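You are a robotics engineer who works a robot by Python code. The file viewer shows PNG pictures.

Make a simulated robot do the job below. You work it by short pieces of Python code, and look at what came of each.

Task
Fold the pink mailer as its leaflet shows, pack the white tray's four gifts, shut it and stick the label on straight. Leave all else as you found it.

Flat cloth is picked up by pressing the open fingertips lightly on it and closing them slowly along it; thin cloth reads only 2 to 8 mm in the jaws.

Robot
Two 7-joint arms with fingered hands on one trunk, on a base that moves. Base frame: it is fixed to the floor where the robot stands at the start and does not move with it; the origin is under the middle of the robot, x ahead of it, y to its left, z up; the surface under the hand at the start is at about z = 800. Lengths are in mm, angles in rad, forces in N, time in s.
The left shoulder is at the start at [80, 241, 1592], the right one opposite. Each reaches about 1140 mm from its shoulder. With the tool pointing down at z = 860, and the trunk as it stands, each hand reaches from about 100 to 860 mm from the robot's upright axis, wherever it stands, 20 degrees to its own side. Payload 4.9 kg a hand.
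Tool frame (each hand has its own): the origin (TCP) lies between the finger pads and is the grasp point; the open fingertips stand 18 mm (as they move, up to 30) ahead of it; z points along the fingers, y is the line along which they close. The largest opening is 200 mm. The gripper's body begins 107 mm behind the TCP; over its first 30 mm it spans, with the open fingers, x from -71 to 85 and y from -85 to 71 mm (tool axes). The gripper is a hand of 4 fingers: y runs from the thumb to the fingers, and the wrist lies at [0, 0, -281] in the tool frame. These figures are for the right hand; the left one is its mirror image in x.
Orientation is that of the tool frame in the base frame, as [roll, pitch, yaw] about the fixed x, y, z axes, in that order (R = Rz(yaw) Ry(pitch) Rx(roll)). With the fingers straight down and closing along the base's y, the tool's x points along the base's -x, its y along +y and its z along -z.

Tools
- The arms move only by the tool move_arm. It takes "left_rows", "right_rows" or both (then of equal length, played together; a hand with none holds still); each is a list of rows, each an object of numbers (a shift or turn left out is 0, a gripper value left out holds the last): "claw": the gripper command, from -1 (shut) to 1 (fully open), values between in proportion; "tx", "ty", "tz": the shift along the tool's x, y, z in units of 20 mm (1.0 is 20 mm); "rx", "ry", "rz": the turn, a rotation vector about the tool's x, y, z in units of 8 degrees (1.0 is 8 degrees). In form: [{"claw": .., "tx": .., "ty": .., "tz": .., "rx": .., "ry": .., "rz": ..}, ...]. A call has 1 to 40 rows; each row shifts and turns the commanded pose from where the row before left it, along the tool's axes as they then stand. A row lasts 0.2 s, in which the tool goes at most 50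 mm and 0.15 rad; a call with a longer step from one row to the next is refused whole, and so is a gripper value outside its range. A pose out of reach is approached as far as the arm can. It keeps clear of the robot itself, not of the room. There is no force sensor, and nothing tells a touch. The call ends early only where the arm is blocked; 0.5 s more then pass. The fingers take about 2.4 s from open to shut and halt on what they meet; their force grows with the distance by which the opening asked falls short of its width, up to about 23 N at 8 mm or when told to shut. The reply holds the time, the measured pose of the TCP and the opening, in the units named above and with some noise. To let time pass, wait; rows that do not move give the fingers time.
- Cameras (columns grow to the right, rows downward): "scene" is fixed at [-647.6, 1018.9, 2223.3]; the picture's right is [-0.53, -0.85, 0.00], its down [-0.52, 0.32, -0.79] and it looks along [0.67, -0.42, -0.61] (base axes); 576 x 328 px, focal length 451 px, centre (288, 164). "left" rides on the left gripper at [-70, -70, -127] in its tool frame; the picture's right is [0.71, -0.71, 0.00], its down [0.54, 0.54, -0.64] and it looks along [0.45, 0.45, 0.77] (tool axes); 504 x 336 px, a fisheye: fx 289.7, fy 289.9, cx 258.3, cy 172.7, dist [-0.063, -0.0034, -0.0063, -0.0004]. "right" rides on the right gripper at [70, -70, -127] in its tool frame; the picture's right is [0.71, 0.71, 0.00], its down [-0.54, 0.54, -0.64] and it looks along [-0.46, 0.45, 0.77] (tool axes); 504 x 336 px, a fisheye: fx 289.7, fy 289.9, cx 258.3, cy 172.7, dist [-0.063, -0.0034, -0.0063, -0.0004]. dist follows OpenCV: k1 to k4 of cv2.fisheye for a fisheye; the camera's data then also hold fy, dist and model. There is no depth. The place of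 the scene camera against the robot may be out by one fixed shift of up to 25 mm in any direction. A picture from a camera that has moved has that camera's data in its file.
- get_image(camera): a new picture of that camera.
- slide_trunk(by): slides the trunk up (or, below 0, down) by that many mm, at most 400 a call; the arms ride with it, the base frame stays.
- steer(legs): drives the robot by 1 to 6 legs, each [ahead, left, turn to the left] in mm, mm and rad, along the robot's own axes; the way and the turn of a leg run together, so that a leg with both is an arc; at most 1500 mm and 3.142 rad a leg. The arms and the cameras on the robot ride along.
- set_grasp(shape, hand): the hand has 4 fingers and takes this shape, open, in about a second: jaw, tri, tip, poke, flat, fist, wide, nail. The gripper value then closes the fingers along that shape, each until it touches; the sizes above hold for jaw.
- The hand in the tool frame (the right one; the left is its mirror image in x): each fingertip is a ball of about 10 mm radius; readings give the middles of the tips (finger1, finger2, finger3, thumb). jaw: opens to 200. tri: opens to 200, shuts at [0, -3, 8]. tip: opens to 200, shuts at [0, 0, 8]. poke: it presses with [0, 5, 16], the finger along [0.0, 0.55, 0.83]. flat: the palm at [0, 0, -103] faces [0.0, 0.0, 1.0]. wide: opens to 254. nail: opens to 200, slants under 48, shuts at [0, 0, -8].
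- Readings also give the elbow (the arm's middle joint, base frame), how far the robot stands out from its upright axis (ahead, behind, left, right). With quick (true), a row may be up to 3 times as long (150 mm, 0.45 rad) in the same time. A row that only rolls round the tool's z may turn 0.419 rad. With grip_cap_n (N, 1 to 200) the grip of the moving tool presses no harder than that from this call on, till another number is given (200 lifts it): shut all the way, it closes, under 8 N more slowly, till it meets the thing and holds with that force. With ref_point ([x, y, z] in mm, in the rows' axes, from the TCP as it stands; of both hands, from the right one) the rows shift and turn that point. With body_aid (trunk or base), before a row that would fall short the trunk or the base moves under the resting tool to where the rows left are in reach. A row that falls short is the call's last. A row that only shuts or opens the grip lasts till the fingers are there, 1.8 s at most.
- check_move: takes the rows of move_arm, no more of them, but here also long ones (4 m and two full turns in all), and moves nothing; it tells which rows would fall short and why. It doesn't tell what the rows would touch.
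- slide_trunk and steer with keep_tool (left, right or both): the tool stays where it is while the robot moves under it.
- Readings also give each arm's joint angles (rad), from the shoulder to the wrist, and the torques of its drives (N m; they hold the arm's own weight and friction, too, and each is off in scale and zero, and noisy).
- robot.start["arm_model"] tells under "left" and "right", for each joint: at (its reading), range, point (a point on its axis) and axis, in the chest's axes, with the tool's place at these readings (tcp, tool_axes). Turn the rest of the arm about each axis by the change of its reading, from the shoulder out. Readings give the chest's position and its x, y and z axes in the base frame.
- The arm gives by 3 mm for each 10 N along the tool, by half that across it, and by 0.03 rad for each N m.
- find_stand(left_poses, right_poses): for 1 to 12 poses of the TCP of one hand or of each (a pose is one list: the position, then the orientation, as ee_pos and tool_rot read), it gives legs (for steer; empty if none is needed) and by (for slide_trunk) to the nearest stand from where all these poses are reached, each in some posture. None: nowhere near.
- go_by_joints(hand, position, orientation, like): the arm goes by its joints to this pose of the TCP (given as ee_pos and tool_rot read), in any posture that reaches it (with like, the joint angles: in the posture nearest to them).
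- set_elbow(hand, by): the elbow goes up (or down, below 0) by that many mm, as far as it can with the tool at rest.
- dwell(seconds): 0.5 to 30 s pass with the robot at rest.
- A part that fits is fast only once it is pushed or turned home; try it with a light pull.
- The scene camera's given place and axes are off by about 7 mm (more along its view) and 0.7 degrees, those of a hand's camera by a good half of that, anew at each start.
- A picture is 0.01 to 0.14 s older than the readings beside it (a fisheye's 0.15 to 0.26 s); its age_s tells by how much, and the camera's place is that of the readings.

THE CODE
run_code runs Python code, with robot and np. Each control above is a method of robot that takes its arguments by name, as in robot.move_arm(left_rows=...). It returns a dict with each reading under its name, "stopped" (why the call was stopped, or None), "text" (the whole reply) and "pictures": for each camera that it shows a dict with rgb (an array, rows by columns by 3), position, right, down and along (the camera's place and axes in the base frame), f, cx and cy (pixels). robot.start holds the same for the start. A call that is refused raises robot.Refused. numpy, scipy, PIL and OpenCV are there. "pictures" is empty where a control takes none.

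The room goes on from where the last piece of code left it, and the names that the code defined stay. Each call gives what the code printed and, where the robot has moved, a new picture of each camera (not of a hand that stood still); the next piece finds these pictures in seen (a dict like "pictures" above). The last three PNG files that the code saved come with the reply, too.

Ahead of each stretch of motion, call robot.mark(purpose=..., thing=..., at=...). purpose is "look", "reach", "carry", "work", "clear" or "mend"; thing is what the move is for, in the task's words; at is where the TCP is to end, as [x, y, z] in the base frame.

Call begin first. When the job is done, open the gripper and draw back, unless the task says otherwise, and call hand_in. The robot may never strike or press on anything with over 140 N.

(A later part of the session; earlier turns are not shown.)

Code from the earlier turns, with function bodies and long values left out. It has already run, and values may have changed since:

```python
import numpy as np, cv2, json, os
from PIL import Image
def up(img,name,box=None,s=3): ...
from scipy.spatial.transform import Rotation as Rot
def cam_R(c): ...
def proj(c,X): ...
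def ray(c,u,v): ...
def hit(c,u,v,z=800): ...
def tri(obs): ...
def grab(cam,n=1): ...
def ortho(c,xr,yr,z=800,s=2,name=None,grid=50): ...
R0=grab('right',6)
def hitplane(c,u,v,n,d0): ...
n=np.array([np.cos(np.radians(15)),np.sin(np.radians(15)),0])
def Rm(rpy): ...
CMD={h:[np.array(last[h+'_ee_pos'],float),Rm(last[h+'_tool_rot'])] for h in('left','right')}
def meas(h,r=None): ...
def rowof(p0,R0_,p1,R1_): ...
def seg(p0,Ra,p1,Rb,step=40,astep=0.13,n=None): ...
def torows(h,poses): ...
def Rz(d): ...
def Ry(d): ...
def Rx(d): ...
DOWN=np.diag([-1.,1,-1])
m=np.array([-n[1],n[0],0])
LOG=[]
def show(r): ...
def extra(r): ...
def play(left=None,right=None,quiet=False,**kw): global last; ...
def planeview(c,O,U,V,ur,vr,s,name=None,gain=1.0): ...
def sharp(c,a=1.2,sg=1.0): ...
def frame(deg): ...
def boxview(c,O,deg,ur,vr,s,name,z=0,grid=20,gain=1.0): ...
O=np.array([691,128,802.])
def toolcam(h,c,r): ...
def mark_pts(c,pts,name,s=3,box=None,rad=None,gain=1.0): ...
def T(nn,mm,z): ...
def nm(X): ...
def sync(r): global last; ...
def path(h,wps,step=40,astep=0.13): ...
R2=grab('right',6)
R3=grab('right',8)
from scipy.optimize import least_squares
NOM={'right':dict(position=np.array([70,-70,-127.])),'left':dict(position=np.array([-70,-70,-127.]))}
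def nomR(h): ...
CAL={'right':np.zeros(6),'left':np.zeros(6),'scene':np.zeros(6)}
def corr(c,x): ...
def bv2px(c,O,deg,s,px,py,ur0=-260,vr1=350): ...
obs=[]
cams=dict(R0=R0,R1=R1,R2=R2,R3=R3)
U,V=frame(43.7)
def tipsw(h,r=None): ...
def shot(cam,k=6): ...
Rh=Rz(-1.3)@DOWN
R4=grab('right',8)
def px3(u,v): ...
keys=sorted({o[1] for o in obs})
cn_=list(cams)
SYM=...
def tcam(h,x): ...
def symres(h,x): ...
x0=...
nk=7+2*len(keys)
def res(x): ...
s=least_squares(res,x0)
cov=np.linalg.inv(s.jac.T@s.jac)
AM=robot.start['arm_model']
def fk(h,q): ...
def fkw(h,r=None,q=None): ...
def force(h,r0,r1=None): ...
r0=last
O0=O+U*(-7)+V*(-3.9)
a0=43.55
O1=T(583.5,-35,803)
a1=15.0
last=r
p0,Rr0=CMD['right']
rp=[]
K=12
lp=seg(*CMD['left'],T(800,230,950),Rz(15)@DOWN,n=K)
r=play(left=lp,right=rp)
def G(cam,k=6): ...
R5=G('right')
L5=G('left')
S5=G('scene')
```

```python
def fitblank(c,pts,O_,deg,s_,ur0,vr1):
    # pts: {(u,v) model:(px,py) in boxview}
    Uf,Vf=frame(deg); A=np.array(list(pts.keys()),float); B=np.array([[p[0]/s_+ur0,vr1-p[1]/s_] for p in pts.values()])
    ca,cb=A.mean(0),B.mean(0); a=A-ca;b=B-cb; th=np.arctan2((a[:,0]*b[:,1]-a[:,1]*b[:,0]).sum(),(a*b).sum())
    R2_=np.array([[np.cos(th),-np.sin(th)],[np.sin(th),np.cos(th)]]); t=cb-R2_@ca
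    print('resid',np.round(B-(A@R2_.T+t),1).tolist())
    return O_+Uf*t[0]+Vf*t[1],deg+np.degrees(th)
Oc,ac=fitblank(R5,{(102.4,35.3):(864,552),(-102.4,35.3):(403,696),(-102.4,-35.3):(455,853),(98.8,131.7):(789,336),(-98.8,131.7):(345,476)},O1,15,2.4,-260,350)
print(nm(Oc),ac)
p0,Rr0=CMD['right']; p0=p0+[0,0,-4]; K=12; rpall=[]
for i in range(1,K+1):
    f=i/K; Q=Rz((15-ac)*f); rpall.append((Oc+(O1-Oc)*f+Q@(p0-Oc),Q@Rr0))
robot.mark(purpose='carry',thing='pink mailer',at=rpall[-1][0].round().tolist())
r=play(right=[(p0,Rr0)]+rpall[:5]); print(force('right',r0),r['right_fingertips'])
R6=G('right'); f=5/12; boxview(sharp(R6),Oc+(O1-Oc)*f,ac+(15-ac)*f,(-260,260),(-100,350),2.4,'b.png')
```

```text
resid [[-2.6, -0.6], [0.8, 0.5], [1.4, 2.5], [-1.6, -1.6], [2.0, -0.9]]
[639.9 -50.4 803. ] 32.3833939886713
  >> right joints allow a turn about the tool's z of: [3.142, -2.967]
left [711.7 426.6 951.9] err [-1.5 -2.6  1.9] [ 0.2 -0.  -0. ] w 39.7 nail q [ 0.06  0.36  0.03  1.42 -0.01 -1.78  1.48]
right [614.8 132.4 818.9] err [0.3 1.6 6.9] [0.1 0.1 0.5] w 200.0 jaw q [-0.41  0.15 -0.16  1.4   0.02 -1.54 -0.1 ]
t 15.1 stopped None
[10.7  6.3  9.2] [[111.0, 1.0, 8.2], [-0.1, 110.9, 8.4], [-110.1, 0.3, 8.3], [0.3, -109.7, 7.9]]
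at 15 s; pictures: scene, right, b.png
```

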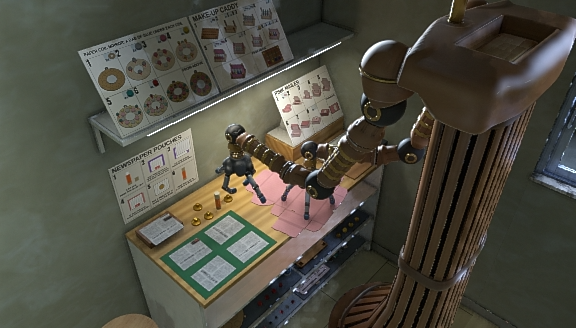

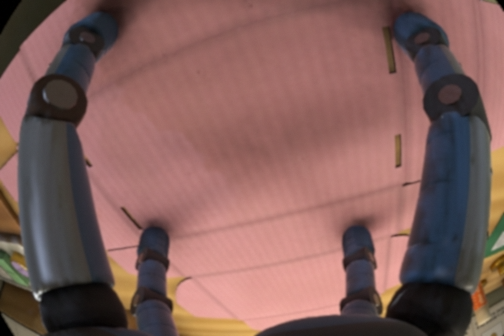

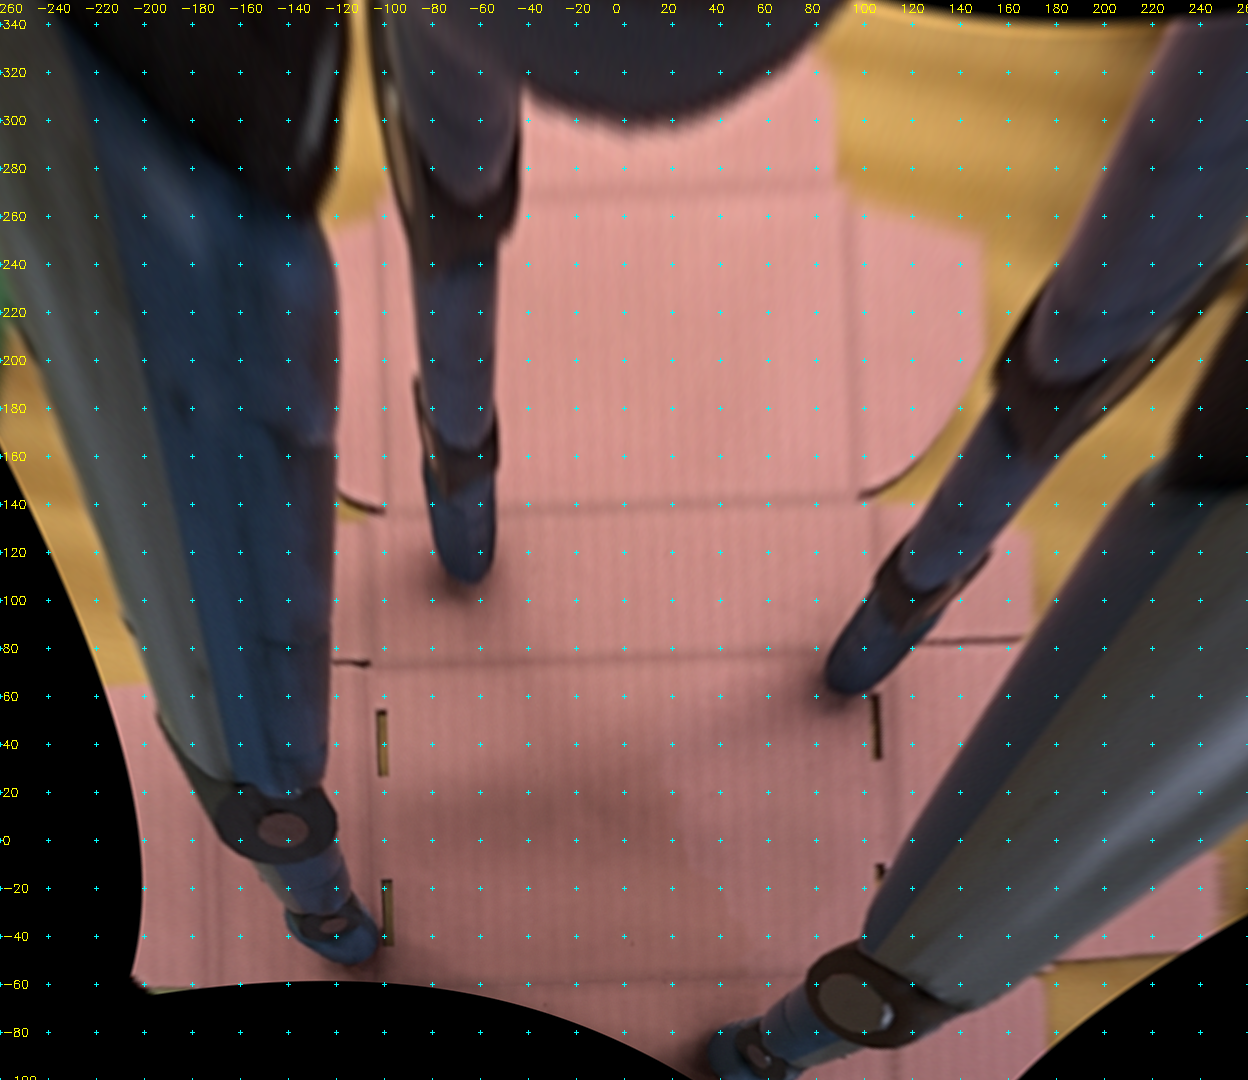

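```python
rp=[]
for i in range(6,16):
    f=i/K; Q=Rz((15-ac)*f); rp.append((Oc+(O1-Oc)*f+Q@(p0-Oc),Q@Rr0))
print(robot.check_move(right_rows=torows('right',rp))['text'])
robot.mark(purpose='carry',thing='pink mailer',at=rp[-1][0].round().tolist())
r=play(right=rp); print(force('right',r0),r['right_fingertips'],[nm(t) for t in tipsw('right')])
R7=G('right');L7=G('left'); boxview(sharp(R7),O1,15,(-260,260),(-100,350),2.4,'b.png');boxview(sharp(L7),O1,15,(-300,100),(-150,350),2.4,'a.png')
```

```text
every row is in reach
right fingertips at the last pose, as now bent (base frame): [[499.0, 215.0, 805.0], [655.0, 197.0, 805.0], [637.0, 41.0, 805.0], [481.0, 59.0, 805.0]]
  >> right joints allow a turn about the tool's z of: [2.793, -3.142]
left [711.9 426.5 951.8] err [-1.3 -2.7  1.8] [ 0.2 -0.  -0. ] w 39.7 nail q [ 0.06  0.36  0.03  1.42 -0.01 -1.78  1.48]
right [570.7 128.2 818. ] err [ 1.7 -0.4  6. ] [ 0.5 -0.2  0.3] w 199.9 jaw q [-0.45  0.07 -0.17  1.49  0.01 -1.55  0.21]
t 17.5 stopped None
[12.7  8.6 11.3] [[109.2, -1.2, 9.1], [0.5, 108.3, 7.7], [-110.2, 1.6, 6.9], [-0.1, -110.2, 9.0]] [array([539.4,  75.7, 809.3]), array([683.4,  20.2, 811.2]), array([ 630.3, -124.1,  810.7]), array([483.7, -68.3, 808.1])]
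at 18 s; pictures: scene, right, b.png, a.png
```

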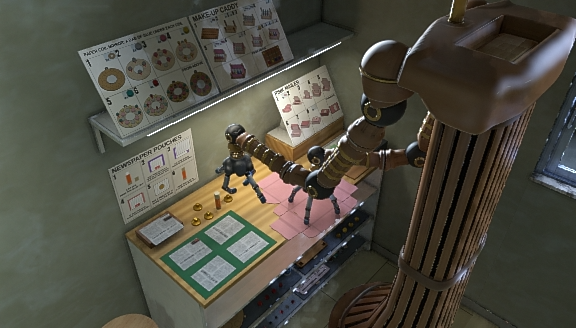

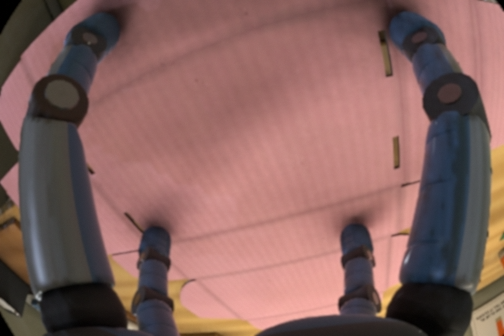

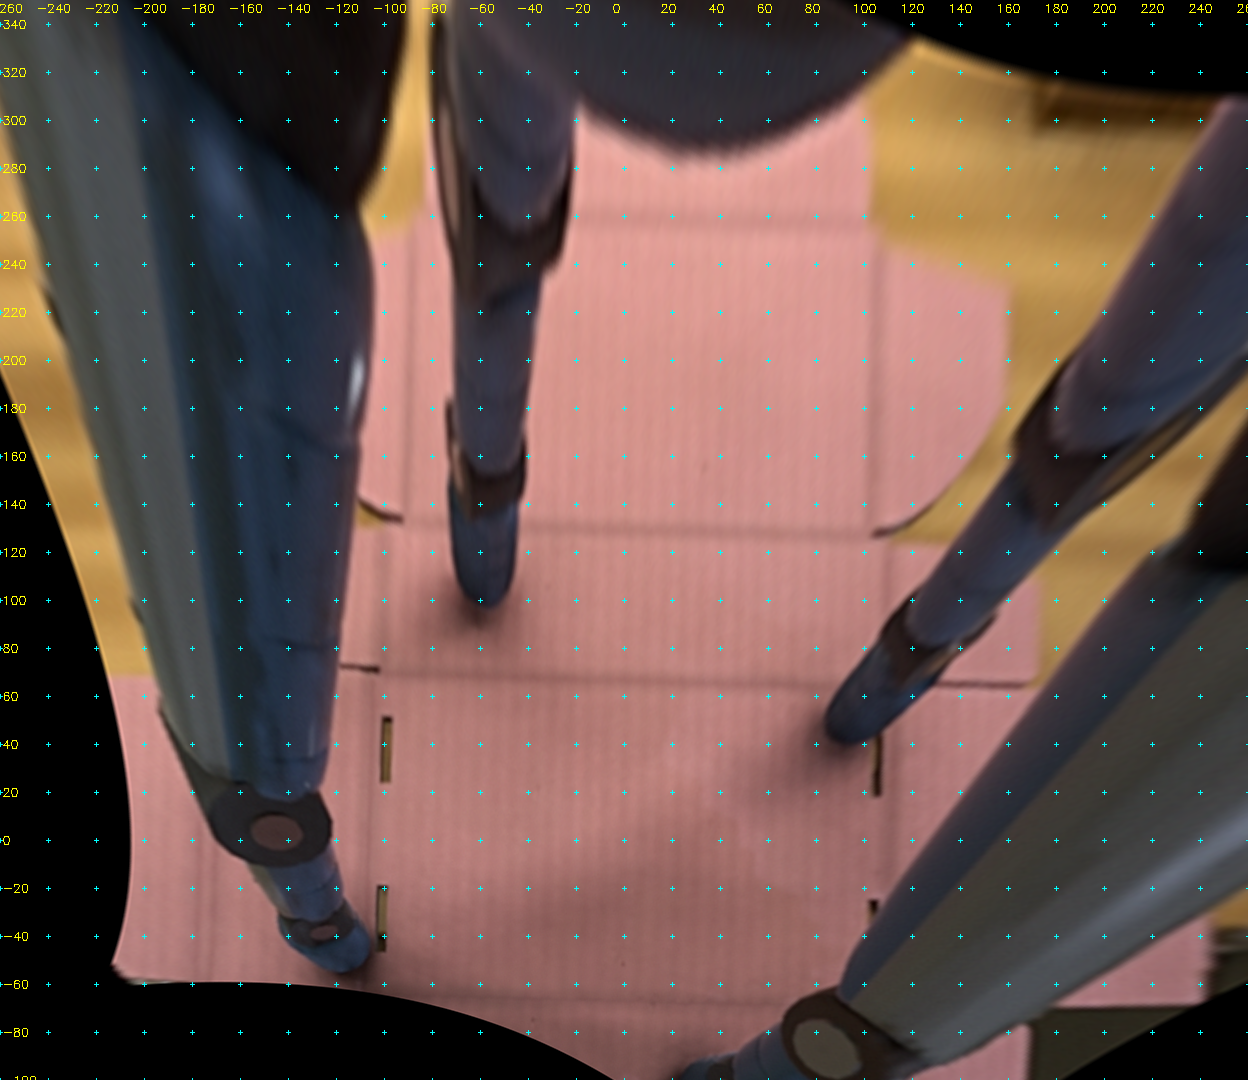

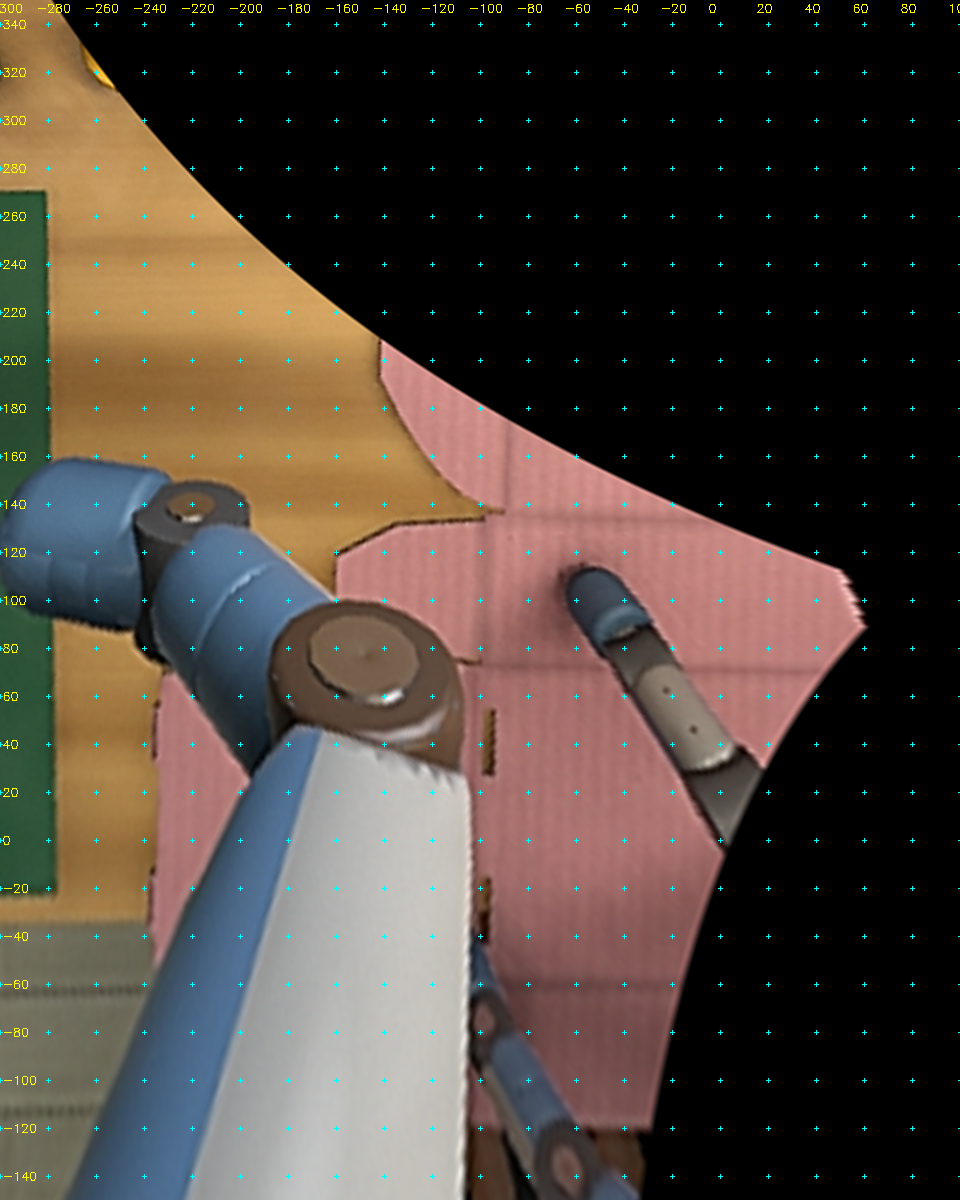

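```python
Ob,ab=fitblank(R7,{(-102.4,35.3):(386,749),(-102.4,-35.3):(381,918),(98.8,131.7):(874,535),(-98.8,131.7):(402,519),(-106,68.6):(379,669),(102.4,22):(877,795)},O1,15,2.4,-260,350)
print(nm(Ob),ab)
TLn=tcam('left',np.zeros(6))
for k_,(u,v) in dict(dipT=(1010,283),pipT=(1240,288),dip2=(548,660),pip2=(455,843)).items(): print(k_,hitplane(TLn,*px3(u,v),[1,0,0],-12).round(1))
def B(u,v,z=0):
    Uf,Vf=frame(ab); return Ob+Uf*u+Vf*v+np.array([0,0,z])
def toB(X):
    Uf,Vf=frame(ab); d=np.asarray(X)-Ob; return np.stack([d@Uf,d@Vf,d[...,2]],-1)
def ori(az,tilt,roll=0):
    # wrist leans by tilt toward box azimuth az (0=right, 90=back, 180=left, -90=front); roll 0: thumb on the low side
    return Rz(ab+az)@Rx(tilt)@Rz(roll)@DOWN
print(toB(Ob+ori(0,40)@[0,0,-281]),toB(Ob+ori(0,0)@[0,-100,0]))
p,R=CMD['right']
robot.mark(purpose='reach',thing='base of the mailer',at=B(75,-10,10).round().tolist())
r=play(right=path('right',[(p+[0,0,32],R),(B(55,-10,105),ori(-15,22))],40,0.14))
r=robot.set_grasp(shape='poke',hand='right'); last=r; LOG.append(r); show(r); print(r['right_fingertips'])
R8=G('right');L8=G('left');S8=G('scene'); up(R8['rgb'],'a.png',None,3); up(L8['rgb'],'b.png',None,3); up(S8['rgb'],'c.png',(210,100,400,250),8)
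```

```text
resid [[0.1, 0.2], [0.2, 0.3], [-0.6, -0.9], [0.2, -0.3], [-0.2, 0.1], [0.4, 0.6]]
[582.8 -37.  803. ] 13.243707414047858
dipT [-12.  -58.9 -16.8]
pipT [-12.  -82.6 -50.1]
dip2 [-12.   51.4 -18.9]
pip2 [-12.   76.2 -52.8]
[ 1.80623318e+02 -9.54675619e-15  2.15258489e+02] [1.00000000e+02 3.26733587e-14 0.00000000e+00]
  >> right joints allow a turn about the tool's z of: [4.014, -2.094]
left [712.1 426.1 952. ] err [-1.1 -3.1  2. ] [ 0.2 -0.  -0. ] w 39.7 nail q [ 0.06  0.36  0.03  1.42 -0.01 -1.78  1.48]
right [573.8  57.5 908.3] err [-1.6 -1.8  0.3] [-0.1  0.   0.1] w 200.1 jaw q [-0.34 -0.19  0.03  1.93  0.32 -1.52 -0.96]
t 19.6 stopped None
left [712.  426.3 951.9] err [-1.2 -2.9  1.9] [ 0.2 -0.  -0. ] w 39.7 nail q [ 0.06  0.36  0.03  1.42 -0.01 -1.78  1.48]
right [574.   58.  908.4] err [-1.4 -1.3  0.4] [-0.1  0.   0. ] w 0.0 poke q [-0.34 -0.19  0.02  1.93  0.32 -1.52 -0.96]
t 21.2 stopped None
[[32.9, 0.4, -37.7], [-0.6, 31.6, -35.4], [-32.8, 0.4, -37.1], [0.3, 0.8, 7.9]]
at 21 s; pictures: scene, right, a.png, b.png, c.png
```

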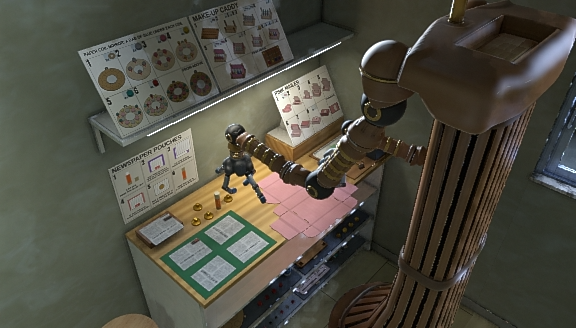

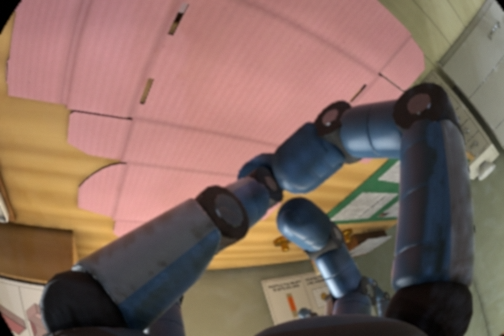

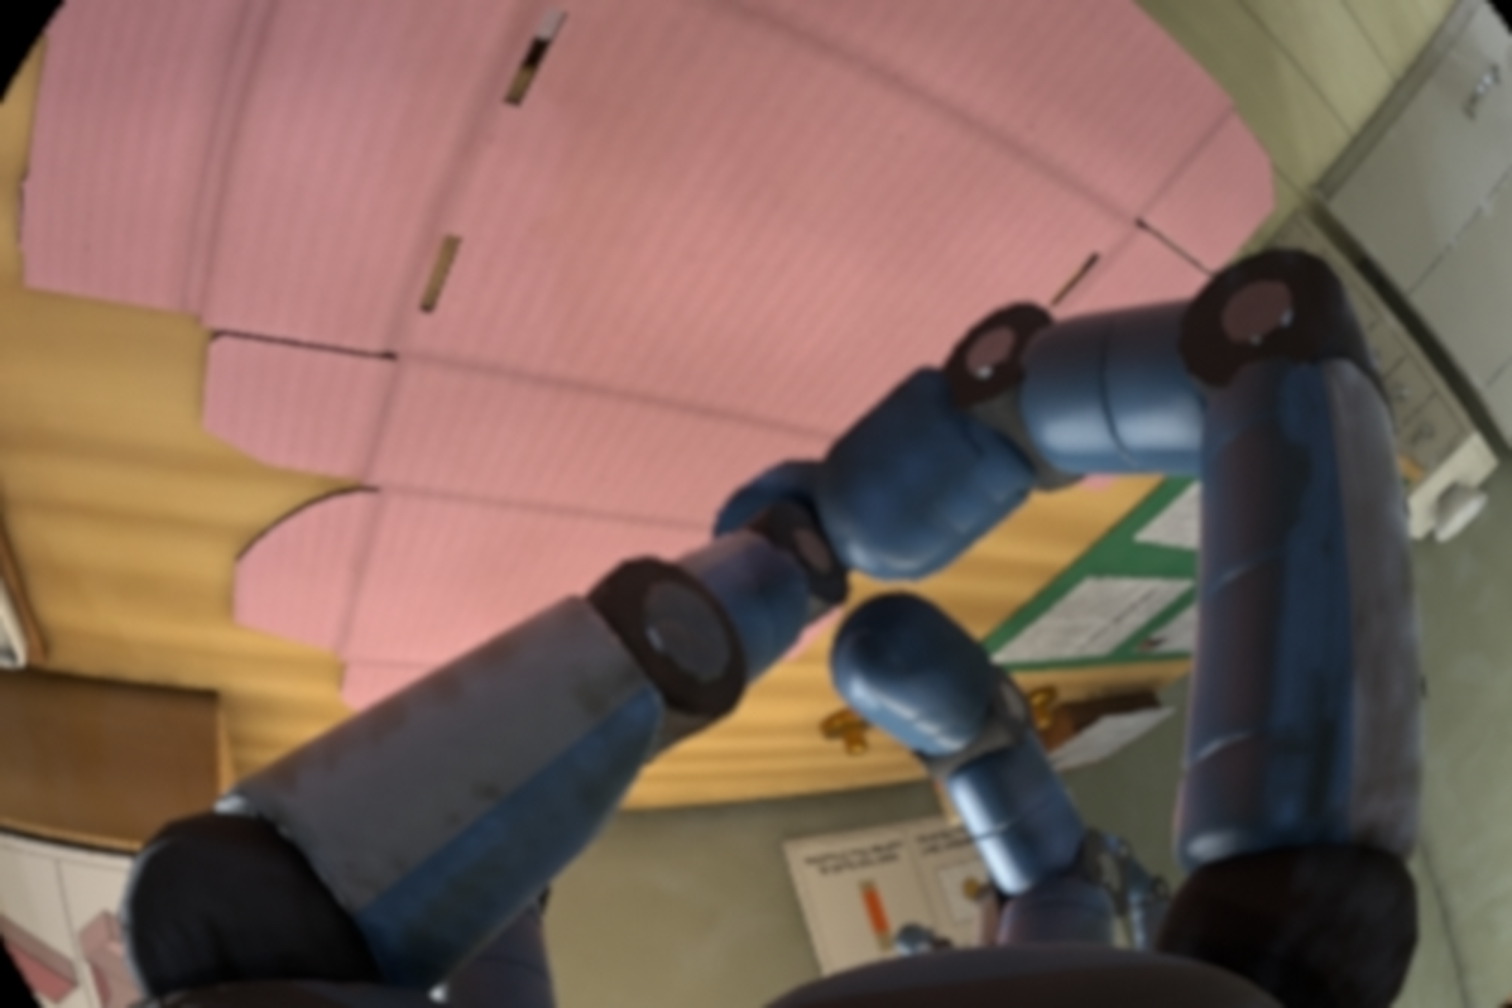

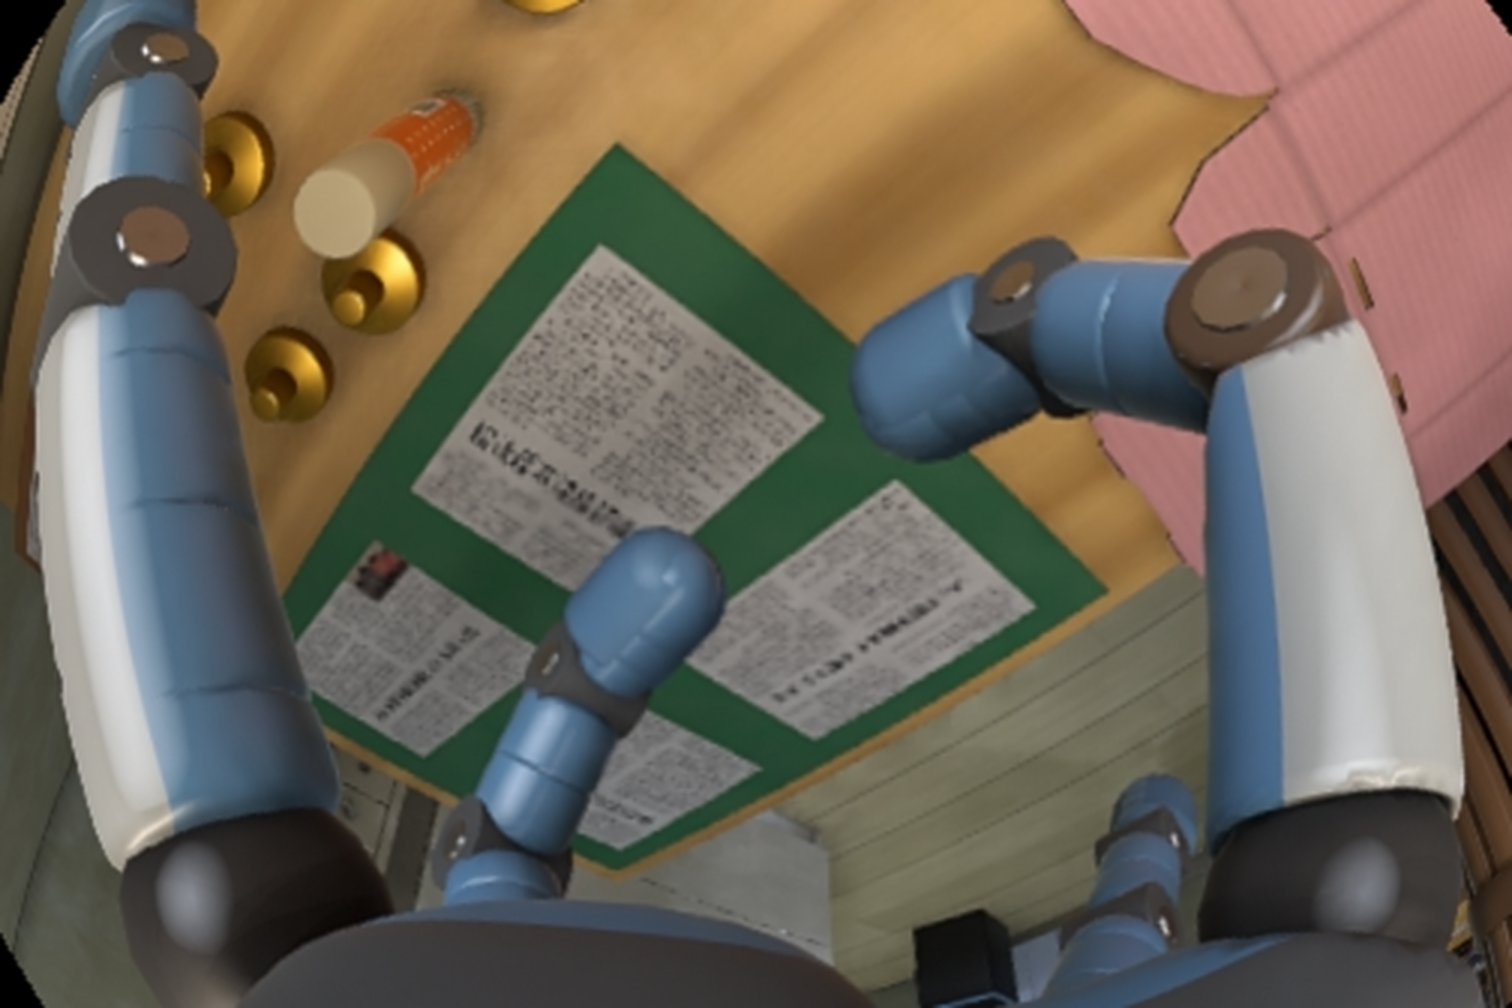

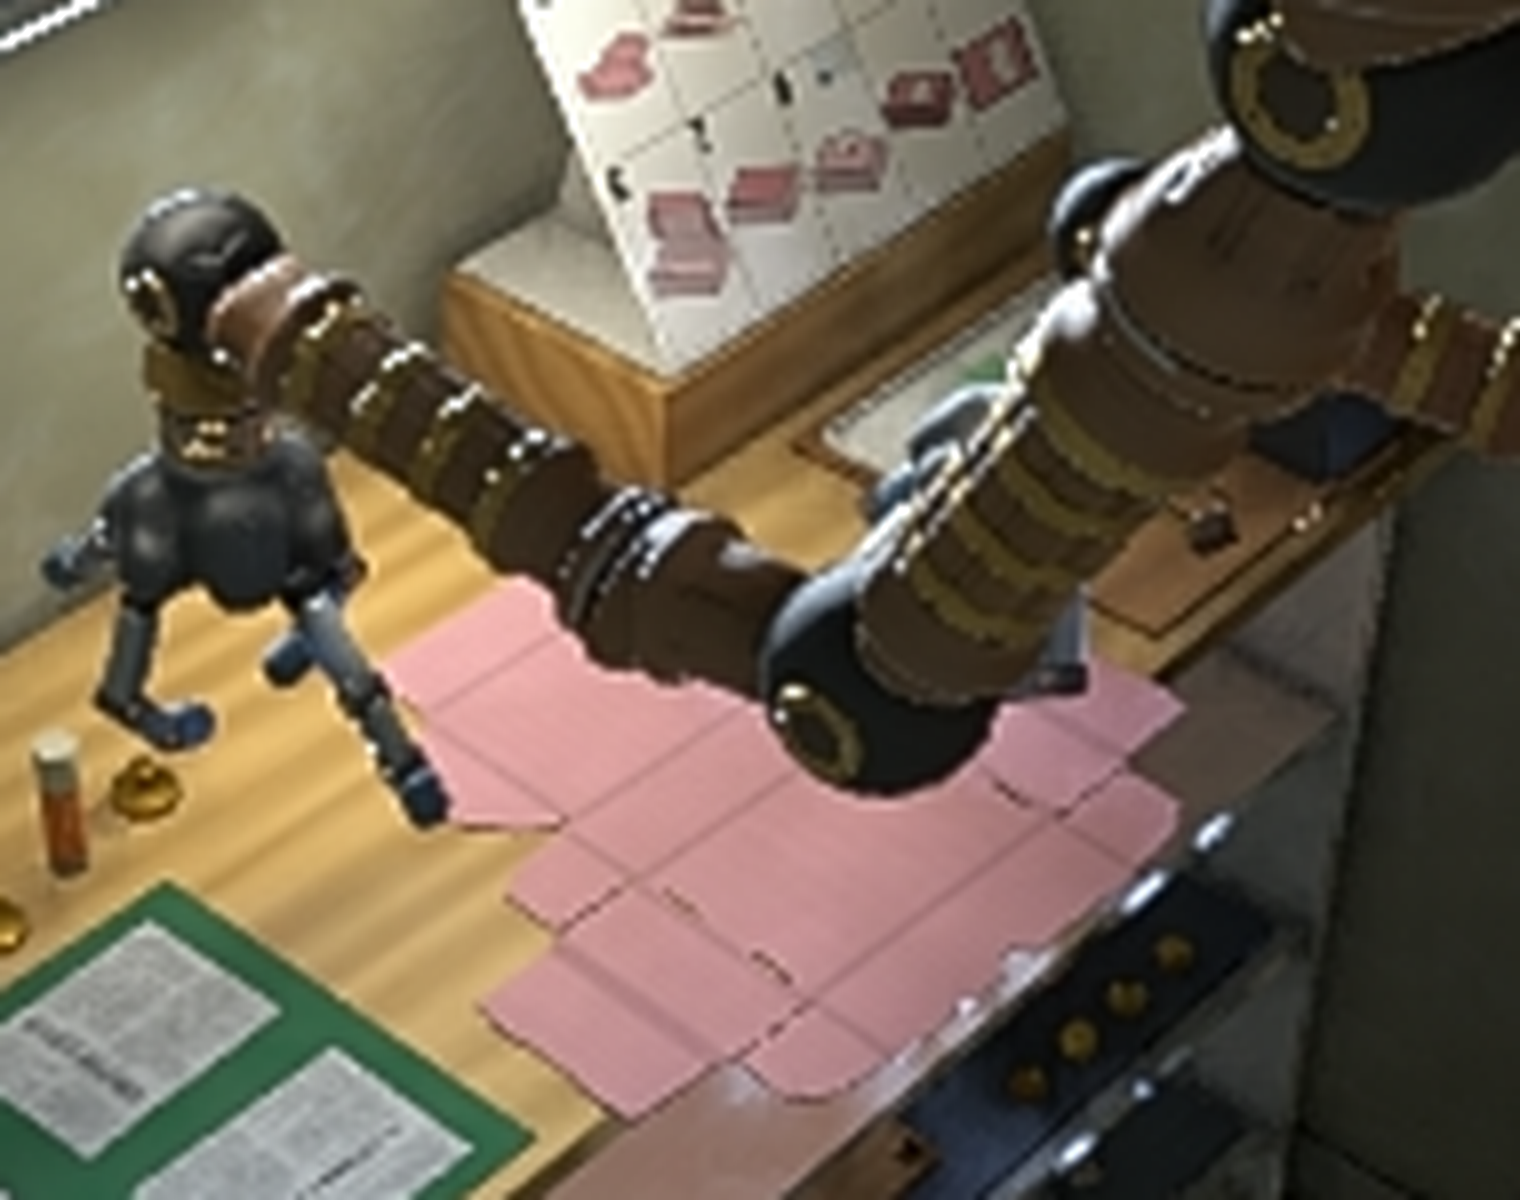

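```python
TRn=tcam('right',CAL['right'])
for k_,(u,v),nn,d in [('f1dip',(992,350),[0,1,0],-12),('f1pip',(1255,308),[0,1,0],-12),('tdip',(812,550),[1,0,0],12),('tpip',(685,632),[1,0,0],12)]: print(k_,hitplane(TRn,*px3(u,v),nn,d).round(1))
FB=np.array([55.,-122.]);L1,L2,L3=74,41,27
def finger2d(tip,ang):
    tip=np.array(tip,float); a=np.radians(ang); dip=tip-L3*np.array([-np.sin(a),np.cos(a)])
    d=dip-FB; D=min(np.linalg.norm(d),L1+L2-1e-3); e=d/np.linalg.norm(d); x=(L1**2-L2**2+D**2)/(2*D); y=np.sqrt(max(L1**2-x*x,0))
    return [FB,FB+e*x+np.array([e[1],-e[0]])*y,dip,tip]
def hand_spheres(h,shape,w=0):
    s=1 if h=='right' else -1; r=10+w/2
    if shape=='jaw': F=[((r,8),0 if w>40 else 10)]*4
    elif shape=='poke': F=[((32,-37),100)]*3+[((0,8),33)]
    elif shape=='nail': F=[((145,-12),-35),((r,-8),70)]*2 if w<=48 else [((145,-12),-35),((r,8),0)]*2
    elif shape=='tip': F=[((145,-12),-35),((r,8),0 if w>40 else 10)]*2
    dirs=[np.array(d,float) for d in([s,0,0],[0,1,0],[-s,0,0],[0,-1,0])]; P=[];names=[]
    for i,((tip,ang),d) in enumerate(zip(F,dirs)):
        J=finger2d(tip,ang); nmf=['f1','f2','f3','th'][i]
        for a,b,k,ra,rb,lab in[(J[0],J[1],7,13,13,'p'),(J[1],J[2],4,13,12,'m'),(J[2],J[3],4,12,10,'d')]:
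            for t in np.linspace(0,1,k+1)[1:]:
                q=a+(b-a)*t; P.append(np.r_[d*q[0]+[0,0,q[1]],ra+(rb-ra)*t]); names.append(nmf+('tip' if lab=='d' and t==1 else lab))
    for a in np.arange(12)*np.pi/6:
        for z in(-128,-150): P.append([46*np.cos(a),46*np.sin(a),z,25]); names.append('palm')
    P.append([0,0,-140,37]);names.append('palm')
    for z,rr in[(-185,45),(-215,42),(-245,42),(-281,55)]: P.append([0,0,z,rr]);names.append('wrist')
    P.append([s*74,-74,-136,20]);names.append('cam');P.append([s*52,-52,-170,16]);names.append('cam')
    return np.array(P,float),names
print(finger2d((32,-37),100),finger2d((0,8),33),finger2d((30,-8),70),finger2d((110,8),0))
HW,HD,H_,SW,IW,EAR,LW,LD,DF,TF=109.5,67.5,63.5,8.5,61,64,98.5,130,53,57
def Tf(R,p): M=np.eye(4);M[:3,:3]=R;M[:3,3]=p;return M
def boxpanels(A):
    g=lambda k:A.get(k,0.); out={}
    def add(nm_,M,poly): out[nm_]=(M,np.array(poly,float))
    # each child frame: x along crease, y away from parent, z = inner face normal
    def child(M,p,yaw,ang): return M@Tf(Rz(yaw)@Rx(ang),[p[0],p[1],0])
    I=np.eye(4); add('base',I,[[-HW,-HD],[HW,-HD],[HW,HD],[-HW,HD]])
    for nm_,p,yaw in(('F',(0,-HD),180),('B',(0,HD),0)):
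        M=child(I,p,yaw,g(nm_)); add(nm_,M,[[-106,0],[106,0],[106,H_],[-106,H_]])
        for sx in(1,-1):
            side='R' if sx*(1 if nm_=='B' else -1)>0 else 'L'
            E=child(M,(106*sx,0),-90*sx,g('e'+nm_+side)); add('e'+nm_+side,E,[[-sx*x,y] for x,y in[(1.5,0),(1.5,EAR),(46,EAR),(59,40),(61,0)]])
        if nm_=='B':
            Ld=child(M,(0,H_),0,g('lid')); add('lid',Ld,[[-LW,0],[LW,0],[LW,LD],[-LW,LD]])
            add('tuck',child(Ld,(0,LD),0,g('tuck')),[[-93,0],[93,0],[93,40],[87,52],[76,TF],[-76,TF],[-87,52],[-93,40]])
            for sx,side in((1,'R'),(-1,'L')):
                add('d'+side,child(Ld,(LW*sx,0),-90*sx,g('d'+side)),[[-sx*x,y] for x,y in[(1,0),(6,15),(20,30),(42,45),(65,DF),(105,DF),(124,0)]])
    for sx,side in((1,'R'),(-1,'L')):
        M=child(I,(HW*sx,0),-90*sx,g('o'+side)); add('o'+side,M,[[-68,0],[68,0],[68,62.5],[-68,62.5]])
        M=child(M,(0,62.5),0,g('s'+side)); add('s'+side,M,[[-64,0],[64,0],[64,SW],[-64,SW]])
        M=child(M,(0,SW),0,g('i'+side)); add('i'+side,M,[[-64,0],[64,0],[64,IW],[-64,IW]])
    return out
def polydist(Q,poly):
    a=poly;b=np.roll(poly,-1,0);d=b-a; w=Q[:,None,:]-a[None]; t=np.clip((w*d).sum(-1)/(d*d).sum(-1),0,1)
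    D=np.linalg.norm(w-t[...,None]*d,axis=-1).min(1); cr=d[None,:,0]*w[...,1]-d[None,:,1]*w[...,0]
    return np.where((cr>=0).all(1)|(cr<=0).all(1),0,D)
def worldsph(h,pose,shape,w):
    P,names=hand_spheres(h,shape,w); return pose[0]+P[:,:3]@pose[1].T,P[:,3],names
ENV={'block':([888,-650,800],[1085,-208,903]),'shelf':([850,-720,1350],[1090,640,1390]),'wall':([1075,-800,0],[1200,900,2000]),'table':([544,-720,700],[1085,660,800]),'weight':([893,180,800],[943,230,840]),'glue':([900,248,800],[930,278,905]),'leaf1':([915,-650,900],[1085,-222,1000]),'leaf2':([960,-650,1000],[1085,-222,1170]),'tray':([770,-660,800],[885,-318,845])}
def clear(h,pose,shape,w,A,other=None,lim=6,skip=()):
    X,rad,names=worldsph(h,pose,shape,w); Xb=toB(X); out=[]
    for k,(M,poly) in boxpanels(A).items():
        Lc=(Xb-M[:3,3])@M[:3,:3]; d=np.hypot(polydist(Lc[:,:2],poly),Lc[:,2]+1.2)-rad-1.2
        for nm_ in set(names[i] for i in np.where(d<lim)[0]): out.append((k,nm_,round(min(d[i] for i in range(len(d)) if names[i]==nm_))))
    Xt=np.stack([X@n,X@m,X[:,2]],1)
    for k,(lo,hi) in ENV.items():
        d=np.linalg.norm(np.maximum(np.maximum(np.array(lo)-Xt,Xt-np.array(hi)),0),axis=1)-rad; i=d.argmin()
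        if d[i]<lim: out.append((k,names[i],round(d[i])))
    if other:
        Y,r2,n2=worldsph(*other); D=np.linalg.norm(X[:,None]-Y[None],axis=-1)-rad[:,None]-r2[None]; i,j=np.unravel_index(D.argmin(),D.shape)
        if D[i,j]<lim+10: out.append(('HAND '+n2[j],names[i],round(D[i,j])))
    return sorted([o for o in out if o[0] not in skip],key=lambda o:o[2])
def overlay(c,A,name,s=3,gain=1.0,box=None,only=None,rot=False):
    im=cv2.resize(np.clip(sharp(c,.7)['rgb']*float(gain),0,255).astype(np.uint8),None,fx=s,fy=s,interpolation=cv2.INTER_CUBIC)
    Uf,Vf=frame(ab); Wm=np.array([Uf,Vf,[0,0,1]]).T
    for k,(M,poly) in (boxpanels(A).items() if A is not None else []):
        if only and k not in only: continue
        pp=np.concatenate([np.linspace(poly[i],poly[(i+1)%len(poly)],max(2,int(np.linalg.norm(poly[i]-poly[(i+1)%len(poly)])/5))) for i in range(len(poly))])
        uv=(proj(c,Ob+(M[:3,3]+pp@M[:3,:2].T)@Wm.T)+.5)*s-.5
        for q in uv:
            if abs(q[0])<5000 and abs(q[1])<5000: cv2.circle(im,(int(round(q[0])),int(round(q[1]))),1,(0,255,0),-1)
    if box: im=im[int(box[1]*s):int(box[3]*s),int(box[0]*s):int(box[2]*s)]
    if rot: im=im[::-1,::-1]
    Image.fromarray(np.ascontiguousarray(im)).save(name)
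def tippose(X,R,tip): return (np.asarray(X,float)-R@np.asarray(tip,float),R)
overlay(R8,{},'a.png'); overlay(L8,{},'b.png')
for az,tilt,u,v in[(0,45,75,0),(0,50,85,-5),(-10,50,80,0),(0,55,85,0),(-10,55,85,0)]:
    Ph=tippose(B(u,v,10),ori(az,tilt),[0,-10,8])
    print(az,tilt,u,v)
    for A in(dict(B=90),dict(B=120),dict(B=90,F=120)): print('   ',A,clear('right',Ph,'jaw',0,A,skip=('base','table')))
```

```text
f1dip [ 53.9 -12.  -29. ]
f1pip [ 83.4 -12.  -54.4]
tdip [ 12.   -1.8 -26.6]
tpip [ 12.  -24.9 -58.8]
[array([  55., -122.]), array([ 91.04095061, -57.36989959]), array([ 58.58980933, -32.3114992 ]), array([ 32., -37.])] [array([  55., -122.]), array([ 32.94720362, -51.36237425]), array([ 14.70525395, -14.64410533]), array([0., 8.])] [array([  55., -122.]), array([ 77.75505542, -51.58545993]), array([ 55.37170076, -17.23454387]), array([30., -8.])] [array([  55., -122.]), array([ 90.05887821, -56.83194756]), array([110., -19.]), array([110.,   8.])]
0 45 75 0
    {'B': 90} [('dR', 'palm', 2), ('dR', 'f3p', 4)]
    {'B': 120} [('dR', 'palm', -17), ('dR', 'f2p', -13), ('B', 'f3m', -11), ('lid', 'f2p', -11), ('eBR', 'f3m', -10), ('B', 'f3p', -8), ('eBR', 'f3p', -8), ('lid', 'f3m', -8), ('dR', 'f3m', -8), ('dR', 'f3p', -7), ('lid', 'f3p', -3)]
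    {'B': 90, 'F': 120} [('F', 'f1m', -11), ('eFR', 'f1m', -10), ('F', 'f1p', -8), ('eFR', 'f1p', -8), ('dR', 'palm', 2), ('dR', 'f3p', 4)]
0 50 85 -5
    {'B': 90} []
    {'B': 120} [('dR', 'palm', -20), ('dR', 'f2p', -14), ('eBR', 'f3p', -12), ('eBR', 'f3m', -5), ('dR', 'f3p', -3), ('dR', 'f3m', -2), ('B', 'f3m', 0), ('B', 'f3p', 2), ('lid', 'f2p', 2)]
    {'B': 90, 'F': 120} [('eFR', 'f1m', -14), ('eFR', 'f1p', -6), ('F', 'f1m', -4), ('F', 'f1p', 4)]
-10 50 80 0
    {'B': 90} []
    {'B': 120} [('dR', 'palm', -26), ('dR', 'f2p', -14), ('eBR', 'f3p', -10), ('eBR', 'f3m', -4), ('dR', 'f3p', -2), ('lid', 'f2p', -1), ('dR', 'f3m', -1), ('B', 'f3m', 1), ('B', 'f3p', 4)]
    {'B': 90, 'F': 120} [('F', 'f1m', -14), ('eFR', 'f1m', -13), ('F', 'f1p', -5), ('eFR', 'f1p', -5)]
0 55 85 0
    {'B': 90} [('oR', 'thp', 4), ('oR', 'thm', 5)]
    {'B': 120} [('eBR', 'f3p', -12), ('dR', 'f2p', -12), ('dR', 'palm', -11), ('eBR', 'f3m', -8), ('B', 'f3m', 1), ('dR', 'f3m', 2), ('lid', 'f2p', 3), ('dR', 'f3p', 4), ('oR', 'thp', 4), ('oR', 'thm', 5), ('B', 'f3p', 6)]
    {'B': 90, 'F': 120} [('eFR', 'f1p', -12), ('eFR', 'f1m', -8), ('F', 'f1m', 1), ('oR', 'thp', 4), ('oR', 'thm', 5), ('F', 'f1p', 6)]
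-10 55 85 0
    {'B': 90} [('oR', 'thp', 4), ('oR', 'thm', 5)]
    {'B': 120} [('dR', 'palm', -14), ('eBR', 'f3p', -10), ('dR', 'f2p', -10), ('eBR', 'f3m', -2), ('oR', 'thp', 4), ('dR', 'f3m', 5), ('oR', 'thm', 5), ('lid', 'f2p', 6), ('dR', 'f3p', 6)]
    {'B': 90, 'F': 120} [('eFR', 'f1m', -13), ('F', 'f1m', -7), ('eFR', 'f1p', -6), ('F', 'f1p', 0), ('oR', 'thp', 4), ('oR', 'thm', 5)]
at 21 s; pictures: a.png, b.png
```

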